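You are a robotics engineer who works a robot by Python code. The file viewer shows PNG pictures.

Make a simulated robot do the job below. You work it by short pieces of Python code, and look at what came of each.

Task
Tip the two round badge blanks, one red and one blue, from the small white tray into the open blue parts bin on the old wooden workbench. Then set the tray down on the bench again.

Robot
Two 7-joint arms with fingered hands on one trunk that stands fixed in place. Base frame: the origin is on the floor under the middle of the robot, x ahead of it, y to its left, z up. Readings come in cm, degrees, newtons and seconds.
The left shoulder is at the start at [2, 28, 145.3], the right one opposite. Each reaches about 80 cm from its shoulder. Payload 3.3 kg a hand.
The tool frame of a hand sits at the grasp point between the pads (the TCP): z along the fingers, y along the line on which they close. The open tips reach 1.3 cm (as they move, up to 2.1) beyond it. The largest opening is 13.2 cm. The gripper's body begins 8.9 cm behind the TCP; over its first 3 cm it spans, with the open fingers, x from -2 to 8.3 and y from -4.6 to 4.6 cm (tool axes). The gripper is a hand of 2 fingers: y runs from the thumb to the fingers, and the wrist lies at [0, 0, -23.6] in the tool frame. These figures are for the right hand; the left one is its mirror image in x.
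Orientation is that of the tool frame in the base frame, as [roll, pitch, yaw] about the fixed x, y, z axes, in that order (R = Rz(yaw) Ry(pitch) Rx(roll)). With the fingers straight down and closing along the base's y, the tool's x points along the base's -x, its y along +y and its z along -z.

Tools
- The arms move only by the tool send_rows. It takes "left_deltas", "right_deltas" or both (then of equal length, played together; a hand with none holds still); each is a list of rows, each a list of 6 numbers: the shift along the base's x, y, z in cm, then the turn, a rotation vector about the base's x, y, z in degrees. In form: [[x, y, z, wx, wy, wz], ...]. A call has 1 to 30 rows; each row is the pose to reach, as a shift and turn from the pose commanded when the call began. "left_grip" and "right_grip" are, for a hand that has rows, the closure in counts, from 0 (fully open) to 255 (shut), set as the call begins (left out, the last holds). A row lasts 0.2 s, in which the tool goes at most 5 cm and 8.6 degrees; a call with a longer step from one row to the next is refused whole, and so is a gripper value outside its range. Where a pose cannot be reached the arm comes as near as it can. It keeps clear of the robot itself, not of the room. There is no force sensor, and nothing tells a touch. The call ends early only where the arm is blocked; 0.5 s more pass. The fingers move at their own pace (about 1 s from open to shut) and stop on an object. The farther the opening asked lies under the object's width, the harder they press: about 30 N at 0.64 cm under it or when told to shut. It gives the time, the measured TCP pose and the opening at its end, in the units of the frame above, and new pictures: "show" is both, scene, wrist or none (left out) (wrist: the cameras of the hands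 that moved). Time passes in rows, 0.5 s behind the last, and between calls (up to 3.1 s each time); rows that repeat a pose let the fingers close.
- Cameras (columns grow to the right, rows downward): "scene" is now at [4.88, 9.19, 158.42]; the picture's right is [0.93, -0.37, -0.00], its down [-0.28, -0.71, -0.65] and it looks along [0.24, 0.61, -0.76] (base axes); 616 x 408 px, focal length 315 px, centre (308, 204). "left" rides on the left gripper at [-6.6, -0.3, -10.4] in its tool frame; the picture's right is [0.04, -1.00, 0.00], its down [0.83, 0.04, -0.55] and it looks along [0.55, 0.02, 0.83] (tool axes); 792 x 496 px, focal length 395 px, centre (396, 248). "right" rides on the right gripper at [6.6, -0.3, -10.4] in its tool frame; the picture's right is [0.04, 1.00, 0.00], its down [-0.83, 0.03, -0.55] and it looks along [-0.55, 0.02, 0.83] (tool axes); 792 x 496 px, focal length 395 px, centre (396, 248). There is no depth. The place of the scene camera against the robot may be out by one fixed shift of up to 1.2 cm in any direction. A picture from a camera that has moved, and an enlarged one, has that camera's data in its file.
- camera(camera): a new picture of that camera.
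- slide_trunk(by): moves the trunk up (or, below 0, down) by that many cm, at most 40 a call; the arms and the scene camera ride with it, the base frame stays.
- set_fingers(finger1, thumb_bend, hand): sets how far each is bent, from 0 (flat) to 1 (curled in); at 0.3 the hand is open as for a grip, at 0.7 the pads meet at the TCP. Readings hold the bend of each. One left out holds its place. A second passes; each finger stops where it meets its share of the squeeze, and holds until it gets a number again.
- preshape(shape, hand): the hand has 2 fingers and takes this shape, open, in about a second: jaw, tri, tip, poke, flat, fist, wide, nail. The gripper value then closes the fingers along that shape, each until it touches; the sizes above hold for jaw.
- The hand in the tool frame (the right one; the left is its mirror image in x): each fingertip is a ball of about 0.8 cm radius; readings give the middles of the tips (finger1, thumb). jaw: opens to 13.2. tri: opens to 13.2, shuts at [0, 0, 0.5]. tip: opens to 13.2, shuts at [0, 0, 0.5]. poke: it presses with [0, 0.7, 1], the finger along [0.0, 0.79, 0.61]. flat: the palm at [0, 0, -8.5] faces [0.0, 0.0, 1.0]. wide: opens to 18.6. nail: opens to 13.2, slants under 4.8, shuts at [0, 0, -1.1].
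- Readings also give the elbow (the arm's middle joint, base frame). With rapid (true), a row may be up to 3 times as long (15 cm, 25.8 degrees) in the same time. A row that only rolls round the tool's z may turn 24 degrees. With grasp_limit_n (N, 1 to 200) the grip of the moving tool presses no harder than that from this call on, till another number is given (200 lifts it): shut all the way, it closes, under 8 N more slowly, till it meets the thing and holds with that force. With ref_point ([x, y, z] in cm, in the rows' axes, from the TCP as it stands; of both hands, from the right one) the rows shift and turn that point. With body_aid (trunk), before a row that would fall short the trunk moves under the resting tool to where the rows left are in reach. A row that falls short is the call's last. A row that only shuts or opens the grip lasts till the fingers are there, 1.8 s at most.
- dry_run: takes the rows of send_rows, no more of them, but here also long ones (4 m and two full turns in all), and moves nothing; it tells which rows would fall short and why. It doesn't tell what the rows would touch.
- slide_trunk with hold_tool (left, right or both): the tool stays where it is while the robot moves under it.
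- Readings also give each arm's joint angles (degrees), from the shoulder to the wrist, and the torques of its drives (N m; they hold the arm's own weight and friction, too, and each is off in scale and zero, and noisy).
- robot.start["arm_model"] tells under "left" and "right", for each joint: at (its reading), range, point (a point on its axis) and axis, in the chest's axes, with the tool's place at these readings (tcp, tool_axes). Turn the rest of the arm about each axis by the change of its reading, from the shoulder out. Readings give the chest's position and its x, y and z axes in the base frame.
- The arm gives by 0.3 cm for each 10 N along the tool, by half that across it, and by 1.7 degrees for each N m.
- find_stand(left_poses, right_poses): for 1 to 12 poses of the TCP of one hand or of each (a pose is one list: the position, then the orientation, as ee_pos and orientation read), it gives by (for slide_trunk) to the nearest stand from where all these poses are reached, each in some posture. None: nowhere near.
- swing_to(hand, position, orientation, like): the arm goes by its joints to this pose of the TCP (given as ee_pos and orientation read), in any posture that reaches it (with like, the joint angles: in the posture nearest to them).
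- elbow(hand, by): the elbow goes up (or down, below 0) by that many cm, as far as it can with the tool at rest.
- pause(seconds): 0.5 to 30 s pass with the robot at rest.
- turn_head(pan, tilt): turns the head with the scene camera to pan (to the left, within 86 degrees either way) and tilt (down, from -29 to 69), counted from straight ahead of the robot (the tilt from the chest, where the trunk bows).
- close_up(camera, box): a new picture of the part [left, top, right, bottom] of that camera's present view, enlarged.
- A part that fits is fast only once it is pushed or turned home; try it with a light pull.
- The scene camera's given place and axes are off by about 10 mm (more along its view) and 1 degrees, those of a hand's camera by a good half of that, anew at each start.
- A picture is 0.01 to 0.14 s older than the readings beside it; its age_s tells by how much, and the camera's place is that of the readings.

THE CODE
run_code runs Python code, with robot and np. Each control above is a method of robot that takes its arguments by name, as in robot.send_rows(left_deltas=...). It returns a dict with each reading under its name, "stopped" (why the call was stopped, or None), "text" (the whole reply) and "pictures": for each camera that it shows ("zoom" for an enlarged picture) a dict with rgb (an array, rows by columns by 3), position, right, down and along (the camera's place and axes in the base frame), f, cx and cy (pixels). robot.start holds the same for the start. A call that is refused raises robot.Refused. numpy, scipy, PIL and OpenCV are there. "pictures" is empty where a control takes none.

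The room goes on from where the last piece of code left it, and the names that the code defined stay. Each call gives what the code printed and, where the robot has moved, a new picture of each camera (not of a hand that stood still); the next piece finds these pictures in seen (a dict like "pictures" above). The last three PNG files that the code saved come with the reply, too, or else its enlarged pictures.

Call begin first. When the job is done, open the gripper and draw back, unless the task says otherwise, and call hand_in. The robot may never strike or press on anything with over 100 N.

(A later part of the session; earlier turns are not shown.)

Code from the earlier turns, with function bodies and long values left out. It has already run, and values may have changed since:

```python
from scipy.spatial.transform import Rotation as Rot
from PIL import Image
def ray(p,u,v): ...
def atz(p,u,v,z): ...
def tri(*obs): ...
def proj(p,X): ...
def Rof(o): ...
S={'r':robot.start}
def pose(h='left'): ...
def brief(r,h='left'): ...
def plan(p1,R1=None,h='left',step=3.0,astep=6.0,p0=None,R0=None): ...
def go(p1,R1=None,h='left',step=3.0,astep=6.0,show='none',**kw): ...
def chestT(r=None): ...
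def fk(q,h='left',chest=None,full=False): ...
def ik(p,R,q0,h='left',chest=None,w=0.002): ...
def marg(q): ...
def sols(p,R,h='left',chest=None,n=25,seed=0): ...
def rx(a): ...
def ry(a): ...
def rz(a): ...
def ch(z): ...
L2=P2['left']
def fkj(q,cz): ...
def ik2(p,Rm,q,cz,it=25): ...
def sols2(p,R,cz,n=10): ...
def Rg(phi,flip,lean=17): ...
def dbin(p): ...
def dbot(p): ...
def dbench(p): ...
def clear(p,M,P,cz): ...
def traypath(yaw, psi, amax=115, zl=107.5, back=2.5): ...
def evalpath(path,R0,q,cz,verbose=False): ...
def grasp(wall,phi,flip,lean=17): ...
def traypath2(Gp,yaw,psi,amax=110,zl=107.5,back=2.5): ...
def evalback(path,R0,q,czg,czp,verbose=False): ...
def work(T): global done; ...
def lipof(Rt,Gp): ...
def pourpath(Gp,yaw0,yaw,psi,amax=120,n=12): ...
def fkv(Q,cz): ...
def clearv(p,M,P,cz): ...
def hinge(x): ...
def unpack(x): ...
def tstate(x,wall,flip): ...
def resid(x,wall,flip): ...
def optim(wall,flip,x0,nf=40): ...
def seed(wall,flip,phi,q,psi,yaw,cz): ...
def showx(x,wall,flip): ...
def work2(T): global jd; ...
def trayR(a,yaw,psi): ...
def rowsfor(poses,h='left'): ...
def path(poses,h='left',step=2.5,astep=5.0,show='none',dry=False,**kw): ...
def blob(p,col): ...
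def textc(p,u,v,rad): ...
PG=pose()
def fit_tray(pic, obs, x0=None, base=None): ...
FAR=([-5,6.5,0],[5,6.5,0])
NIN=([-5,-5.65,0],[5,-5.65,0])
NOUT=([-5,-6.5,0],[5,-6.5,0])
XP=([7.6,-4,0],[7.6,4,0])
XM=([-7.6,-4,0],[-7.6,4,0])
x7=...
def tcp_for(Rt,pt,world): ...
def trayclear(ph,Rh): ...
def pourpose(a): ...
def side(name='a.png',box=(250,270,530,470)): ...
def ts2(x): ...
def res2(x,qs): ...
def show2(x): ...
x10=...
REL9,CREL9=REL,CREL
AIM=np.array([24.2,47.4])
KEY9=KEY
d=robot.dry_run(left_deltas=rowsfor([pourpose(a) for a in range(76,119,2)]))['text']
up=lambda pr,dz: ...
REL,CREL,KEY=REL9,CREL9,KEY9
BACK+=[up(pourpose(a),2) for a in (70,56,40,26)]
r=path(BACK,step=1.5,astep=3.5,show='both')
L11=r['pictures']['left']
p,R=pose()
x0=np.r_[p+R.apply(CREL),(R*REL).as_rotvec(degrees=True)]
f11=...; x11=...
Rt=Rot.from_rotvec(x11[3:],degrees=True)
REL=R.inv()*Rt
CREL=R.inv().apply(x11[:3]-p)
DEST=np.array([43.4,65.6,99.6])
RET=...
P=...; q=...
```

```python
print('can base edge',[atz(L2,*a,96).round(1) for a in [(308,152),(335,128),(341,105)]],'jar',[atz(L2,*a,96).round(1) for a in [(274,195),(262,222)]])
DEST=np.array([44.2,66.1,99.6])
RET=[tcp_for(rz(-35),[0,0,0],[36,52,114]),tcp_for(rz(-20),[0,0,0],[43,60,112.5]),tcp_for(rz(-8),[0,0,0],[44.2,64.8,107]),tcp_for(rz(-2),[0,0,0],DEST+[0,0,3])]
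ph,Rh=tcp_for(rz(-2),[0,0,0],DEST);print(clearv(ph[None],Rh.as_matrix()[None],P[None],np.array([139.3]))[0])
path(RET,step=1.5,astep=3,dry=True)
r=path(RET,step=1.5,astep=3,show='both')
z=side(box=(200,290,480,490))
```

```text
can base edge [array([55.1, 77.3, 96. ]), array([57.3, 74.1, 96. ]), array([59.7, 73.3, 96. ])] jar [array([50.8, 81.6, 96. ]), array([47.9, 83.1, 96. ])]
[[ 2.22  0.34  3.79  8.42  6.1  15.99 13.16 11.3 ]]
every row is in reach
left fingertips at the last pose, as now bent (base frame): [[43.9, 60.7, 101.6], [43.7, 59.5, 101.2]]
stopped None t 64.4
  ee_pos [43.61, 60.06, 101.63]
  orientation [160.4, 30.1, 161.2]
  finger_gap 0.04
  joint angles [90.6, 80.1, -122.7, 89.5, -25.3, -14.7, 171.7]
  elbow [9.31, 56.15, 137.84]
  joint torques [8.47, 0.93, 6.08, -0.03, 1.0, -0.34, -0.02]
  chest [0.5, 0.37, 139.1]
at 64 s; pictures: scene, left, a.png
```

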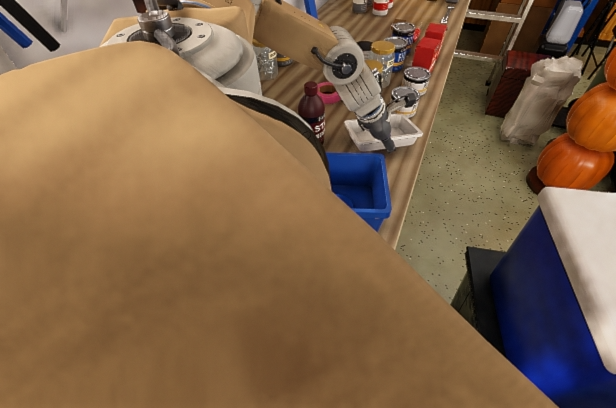

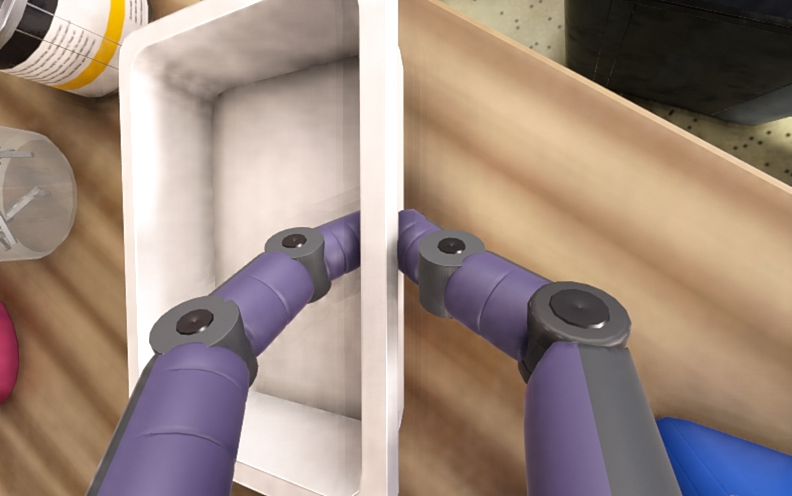

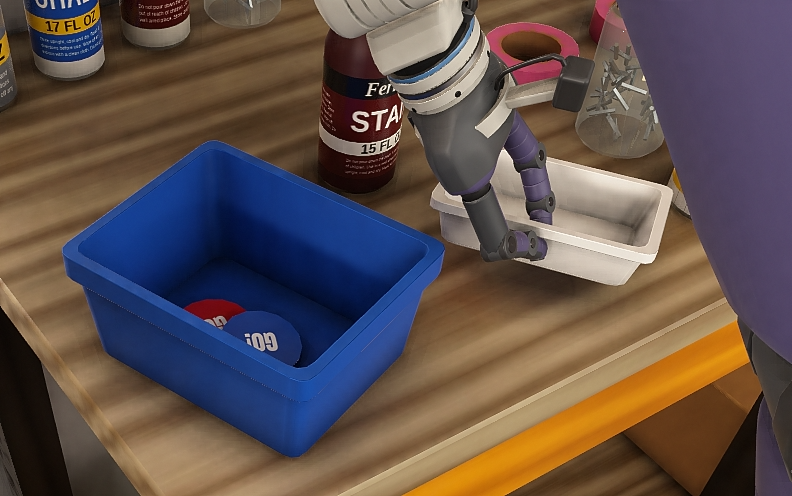

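```python
L12=r['pictures']['left'];p,R=pose()
x0=np.r_[p+R.apply(CREL),(R*REL).as_rotvec(degrees=True)]
x12,f12=fit_tray(L12,[('l',FAR,(119,70)),('l',FAR,(130,380)),('l',NIN,(359,20)),('l',NIN,(362,470)),('l',NOUT,(386,20)),('l',NOUT,(387,470)),('l',XP,(150,48)),('l',XP,(250,8)),('l',XM,(240,463)),('l',XM,(320,494))],x0);print(x0,x12,f12)
Rt=Rot.from_rotvec(x12[3:],degrees=True)
print(x12[:3]+Rt.apply([[7,5,-3.6],[-7,5,-3.6],[7,-5,-3.6],[-7,-5,-3.6]]))
print(x12[:3]+Rt.apply([[8.5,6.5,0],[-8.5,6.5,0],[8.5,-6.5,0],[-8.5,-6.5,0]]))
Rdn=rx(3)*rz(2)*R
path([(p+[0,-0.2,-1.5],R),(np.array([43.6,59.8,98.7]),R)],step=0.4,dry=True)
path([(p+[0,-0.2,-1.5],R),(np.array([43.6,59.8,98.7]),rz(4)*R)],step=0.4,dry=True)
```

```text
[ 44.21  66.08 102.39   0.04   0.28  -1.8 ] [ 44.56  66.06 102.11 -10.99   1.1  -10.59] [-0.07  0.48  0.17  0.14  0.1  -0.57  0.06  0.11 -1.26  0.94]
[[52.21 68.92 97.61]
 [38.45 71.5  97.62]
 [50.4  59.27 99.52]
 [36.64 61.85 99.54]]
[[ 54.09  70.76 100.85]
 [ 37.38  73.9  100.87]
 [ 51.74  58.22 103.34]
 [ 35.03  61.36 103.36]]
every row is in reach
left fingertips at the last pose, as now bent (base frame): [[44.0, 60.6, 98.6], [43.7, 59.3, 98.4]]
every row is in reach
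left fingertips at the last pose, as now bent (base frame): [[43.9, 60.6, 98.6], [43.7, 59.3, 98.4]]
at 64 s; pictures: scene
```

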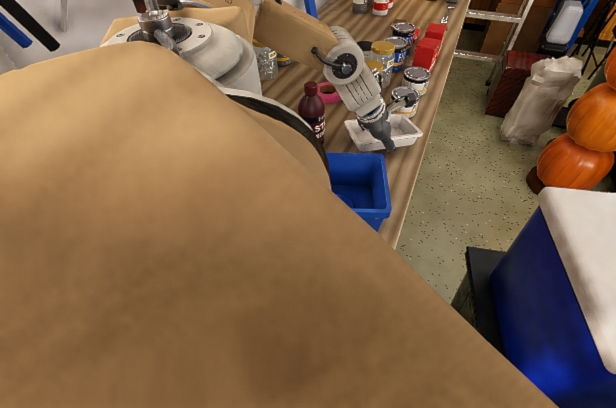

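```python
Rdn=rz(3)*R
seq=[(p+[0.1,0,-1.2],Rdn),(np.array([43.65,59.7,98.75]),Rdn)]
path(seq,step=0.3,astep=1,dry=True)
r=path(seq,step=0.3,astep=1,show='both')
z=side(box=(200,290,480,490))
```

```text
every row is in reach
left fingertips at the last pose, as now bent (base frame): [[44.0, 60.5, 98.7], [43.8, 59.2, 98.5]]
stopped None t 67.2
  ee_pos [43.8, 59.76, 98.95]
  orientation [160.0, 30.0, 163.8]
  finger_gap 0.04
  joint angles [76.3, 77.6, -111.3, 87.7, -23.1, -18.7, 173.6]
  elbow [10.25, 55.86, 135.87]
  joint torques [7.91, 2.89, 5.81, -0.28, 0.87, -0.25, 0.08]
  chest [0.49, 0.41, 138.94]
at 67 s; pictures: scene, left, a.png
```

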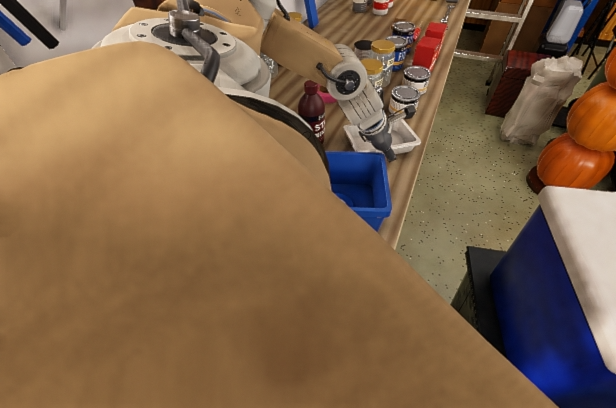

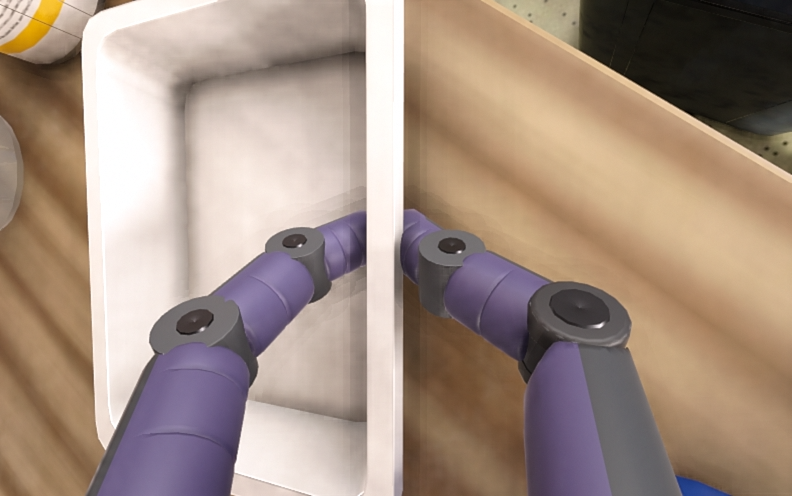

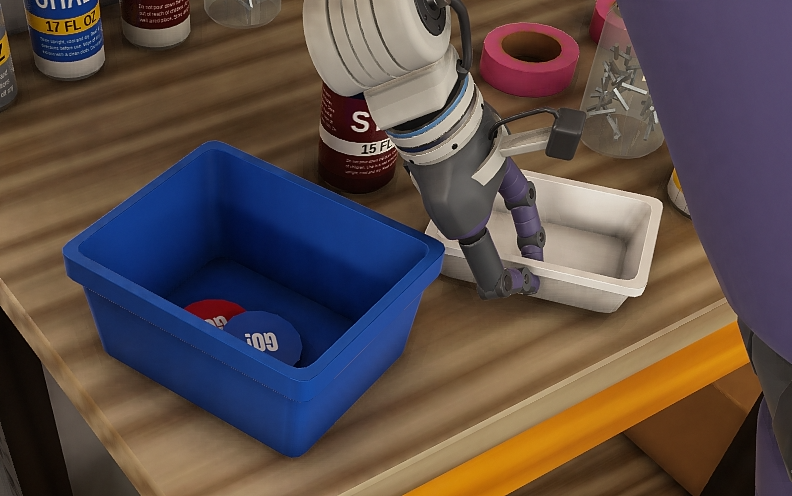

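```python
r=robot.send_rows(left_deltas=[[0,-0.03*i,-0.17*i,0,0,0] for i in (1,2,3,3)],show='wrist');S['r']=r;brief(r)
Image.fromarray(r['pictures']['left']['rgb']).save('b.png')
r=robot.send_rows(left_deltas=[[0]*6]*3,left_grip=235);S['r']=r;print(r['left_finger_gap'])
r=robot.send_rows(left_deltas=[[0,0,0.1,0,0,0],[0,0,0.2,0,0,0],[0,0,0.3,0,0,0]],left_grip=203,show='both');S['r']=r;brief(r)
z=side(box=(200,290,480,490))
```

```text
stopped None t 68.4
  ee_pos [43.8, 59.72, 98.42]
  orientation [160.4, 29.9, 164.3]
  finger_gap 0.0
  joint angles [74.6, 77.1, -110.1, 86.7, -22.6, -18.0, 173.6]
  elbow [10.61, 55.99, 135.59]
  joint torques [7.74, 3.9, 5.53, -0.4, 0.8, -0.14, 0.07]
  chest [0.5, 0.4, 138.95]
1.04
stopped None t 70.7
  ee_pos [43.67, 59.47, 98.73]
  orientation [160.5, 30.0, 164.2]
  finger_gap 2.78
  joint angles [74.7, 77.4, -109.7, 87.3, -23.2, -18.2, 173.6]
  elbow [10.53, 55.92, 135.56]
  joint torques [7.72, 4.09, 5.58, 0.1, 0.81, -0.29, 0.06]
  chest [0.5, 0.4, 138.95]
at 71 s; pictures: scene, left, b.png, a.png
```

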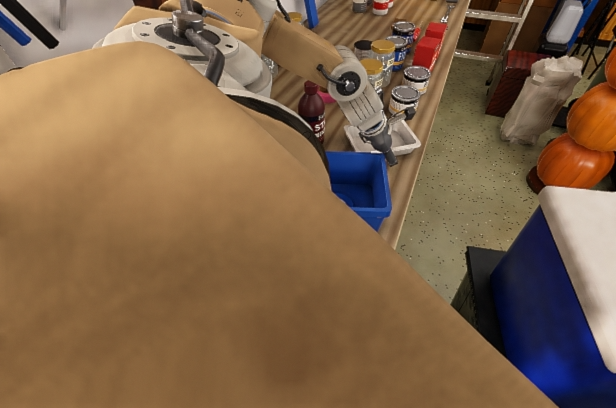

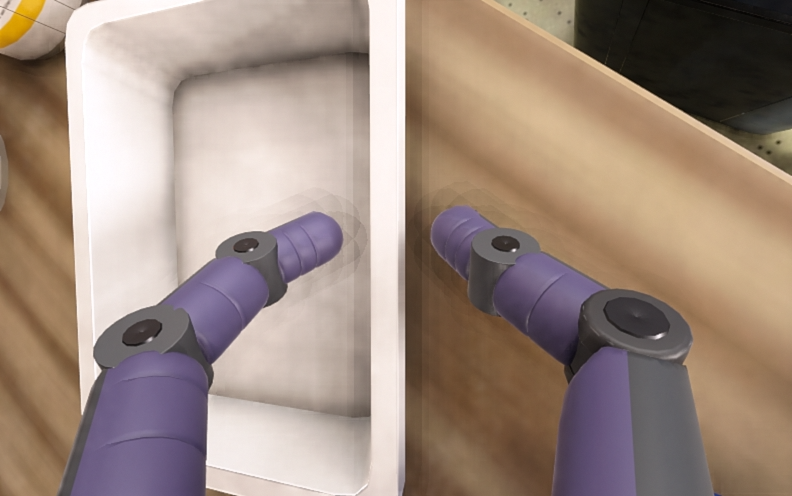

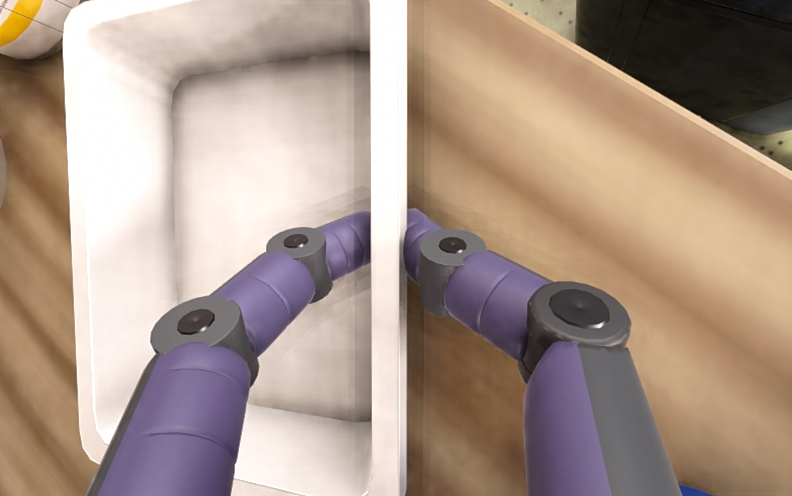

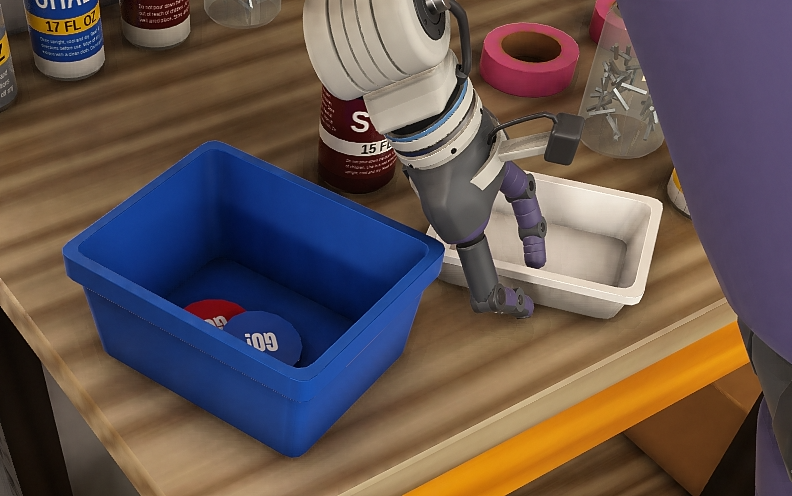

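```python
p,R=pose()
seq=[(p+[0,-0.8,3.2],rz(-3)*R),(p+[0.3,-3,9],rz(-14)*R),(np.array([42,51,122]),rz(-40)*R)]
path(seq,step=1.5,astep=4,dry=True)
r=path(seq[:1],step=0.8,astep=2)
r=path(seq[1:],step=2,astep=4)
r=robot.send_rows(left_deltas=[[0]*6]*5,left_grip=0,show='both');S['r']=r;brief(r)
LF=r['pictures']['left']
z=side(box=(200,290,480,490))
```

```text
every row is in reach
left fingertips at the last pose, as now bent (base frame): [[43.8, 52.5, 122.2], [40.7, 49.6, 120.9]]
stopped None t 72.0
  ee_pos [43.65, 58.84, 101.83]
  orientation [160.2, 29.9, 161.3]
  finger_gap 2.78
  joint angles [78.6, 81.1, -106.4, 92.3, -29.7, -18.3, 171.2]
  elbow [8.84, 56.41, 136.96]
  joint torques [8.09, 3.03, 5.98, -0.24, 0.78, -0.11, 0.05]
  chest [0.47, 0.39, 138.95]
stopped None t 74.9
  ee_pos [41.91, 51.0, 122.06]
  orientation [160.6, 29.8, 124.4]
  finger_gap 2.78
  joint angles [101.3, 87.2, -80.1, 98.9, -75.6, 8.3, 144.3]
  elbow [6.03, 56.96, 140.29]
  joint torques [6.17, -2.17, 6.02, -0.21, 0.89, 0.04, 0.02]
  chest [0.47, 0.4, 138.94]
stopped None t 76.8
  ee_pos [41.93, 51.01, 122.03]
  orientation [160.6, 29.8, 124.4]
  finger_gap 13.16
  joint angles [101.3, 87.1, -80.1, 98.8, -75.6, 8.3, 144.3]
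  elbow [6.03, 56.96, 140.29]
  joint torques [6.67, -1.68, 6.16, 0.06, 0.93, 0.01, 0.05]
  chest [0.47, 0.4, 138.95]
at 77 s; pictures: scene, left, a.png
```

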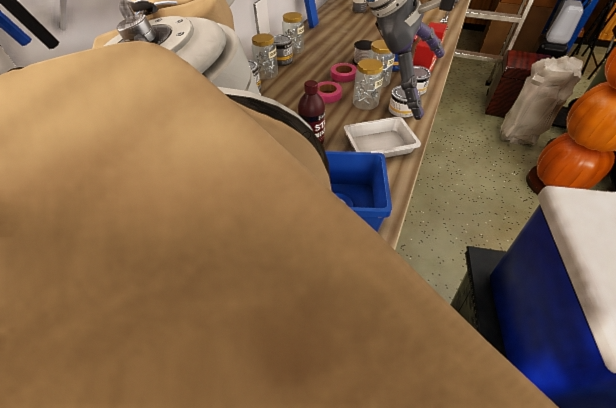

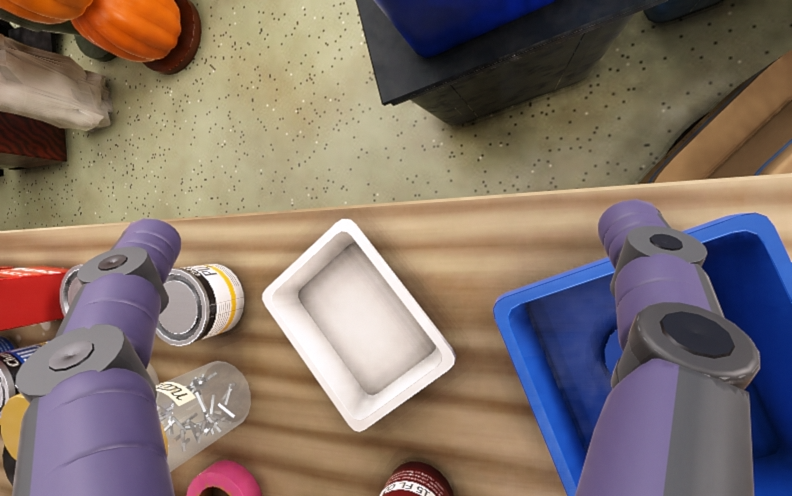

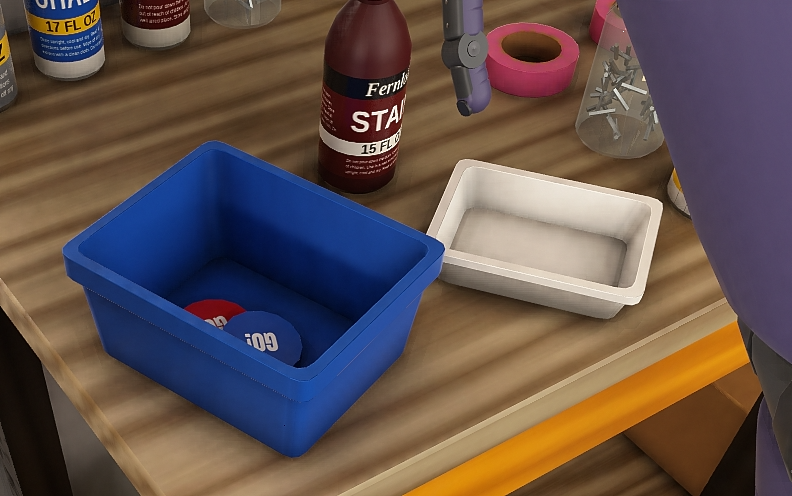

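```python
c=np.array([atz(LF,*a,99.6) for a in [(347,216),(458,360),(358,434),(260,296)]]);print(c,c.mean(0))
e=(c[0]-c[1])+(c[3]-c[2]);print('yaw',np.degrees(np.arctan2(e[1],e[0])))
print('bin',atz(LF,492,301,104.4),atz(LF,763,212,104.4))
r=robot.pause(seconds=2);S['r']=r
z=side(box=(230,290,560,495))
```

```text
[[51.64 58.05 99.6 ]
 [35.35 60.36 99.6 ]
 [36.91 72.82 99.6 ]
 [53.51 70.65 99.6 ]] [44.35 65.47 99.6 ]
yaw -7.740531843612827
bin [ 37.16  53.61 104.4 ] [ 29.74  38.5  104.4 ]
at 79 s; pictures: scene, a.png
```

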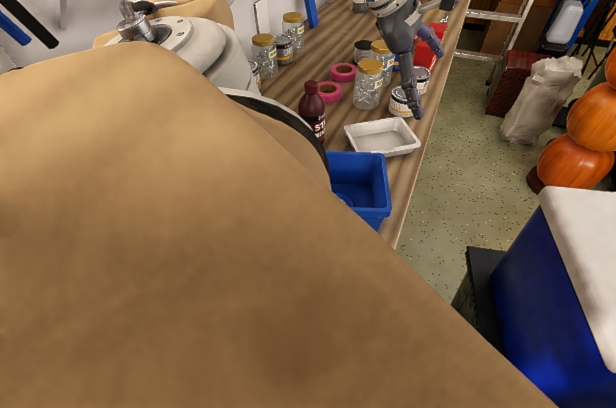

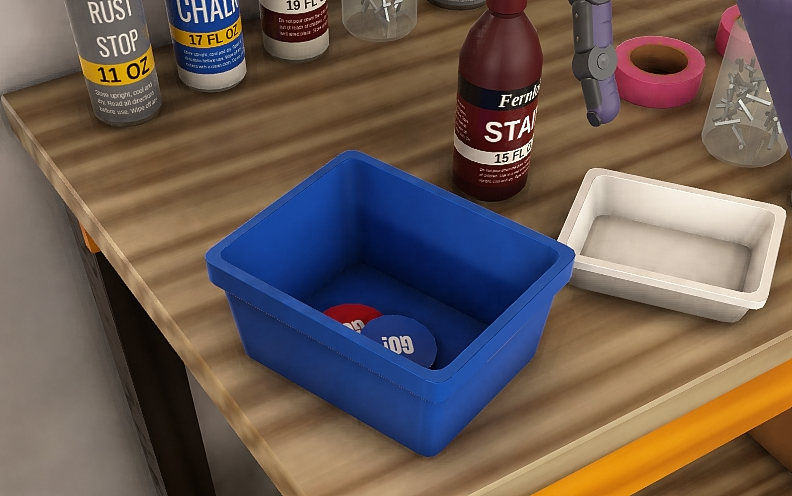

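Request:
hand_in()

```text
Handed in.
```

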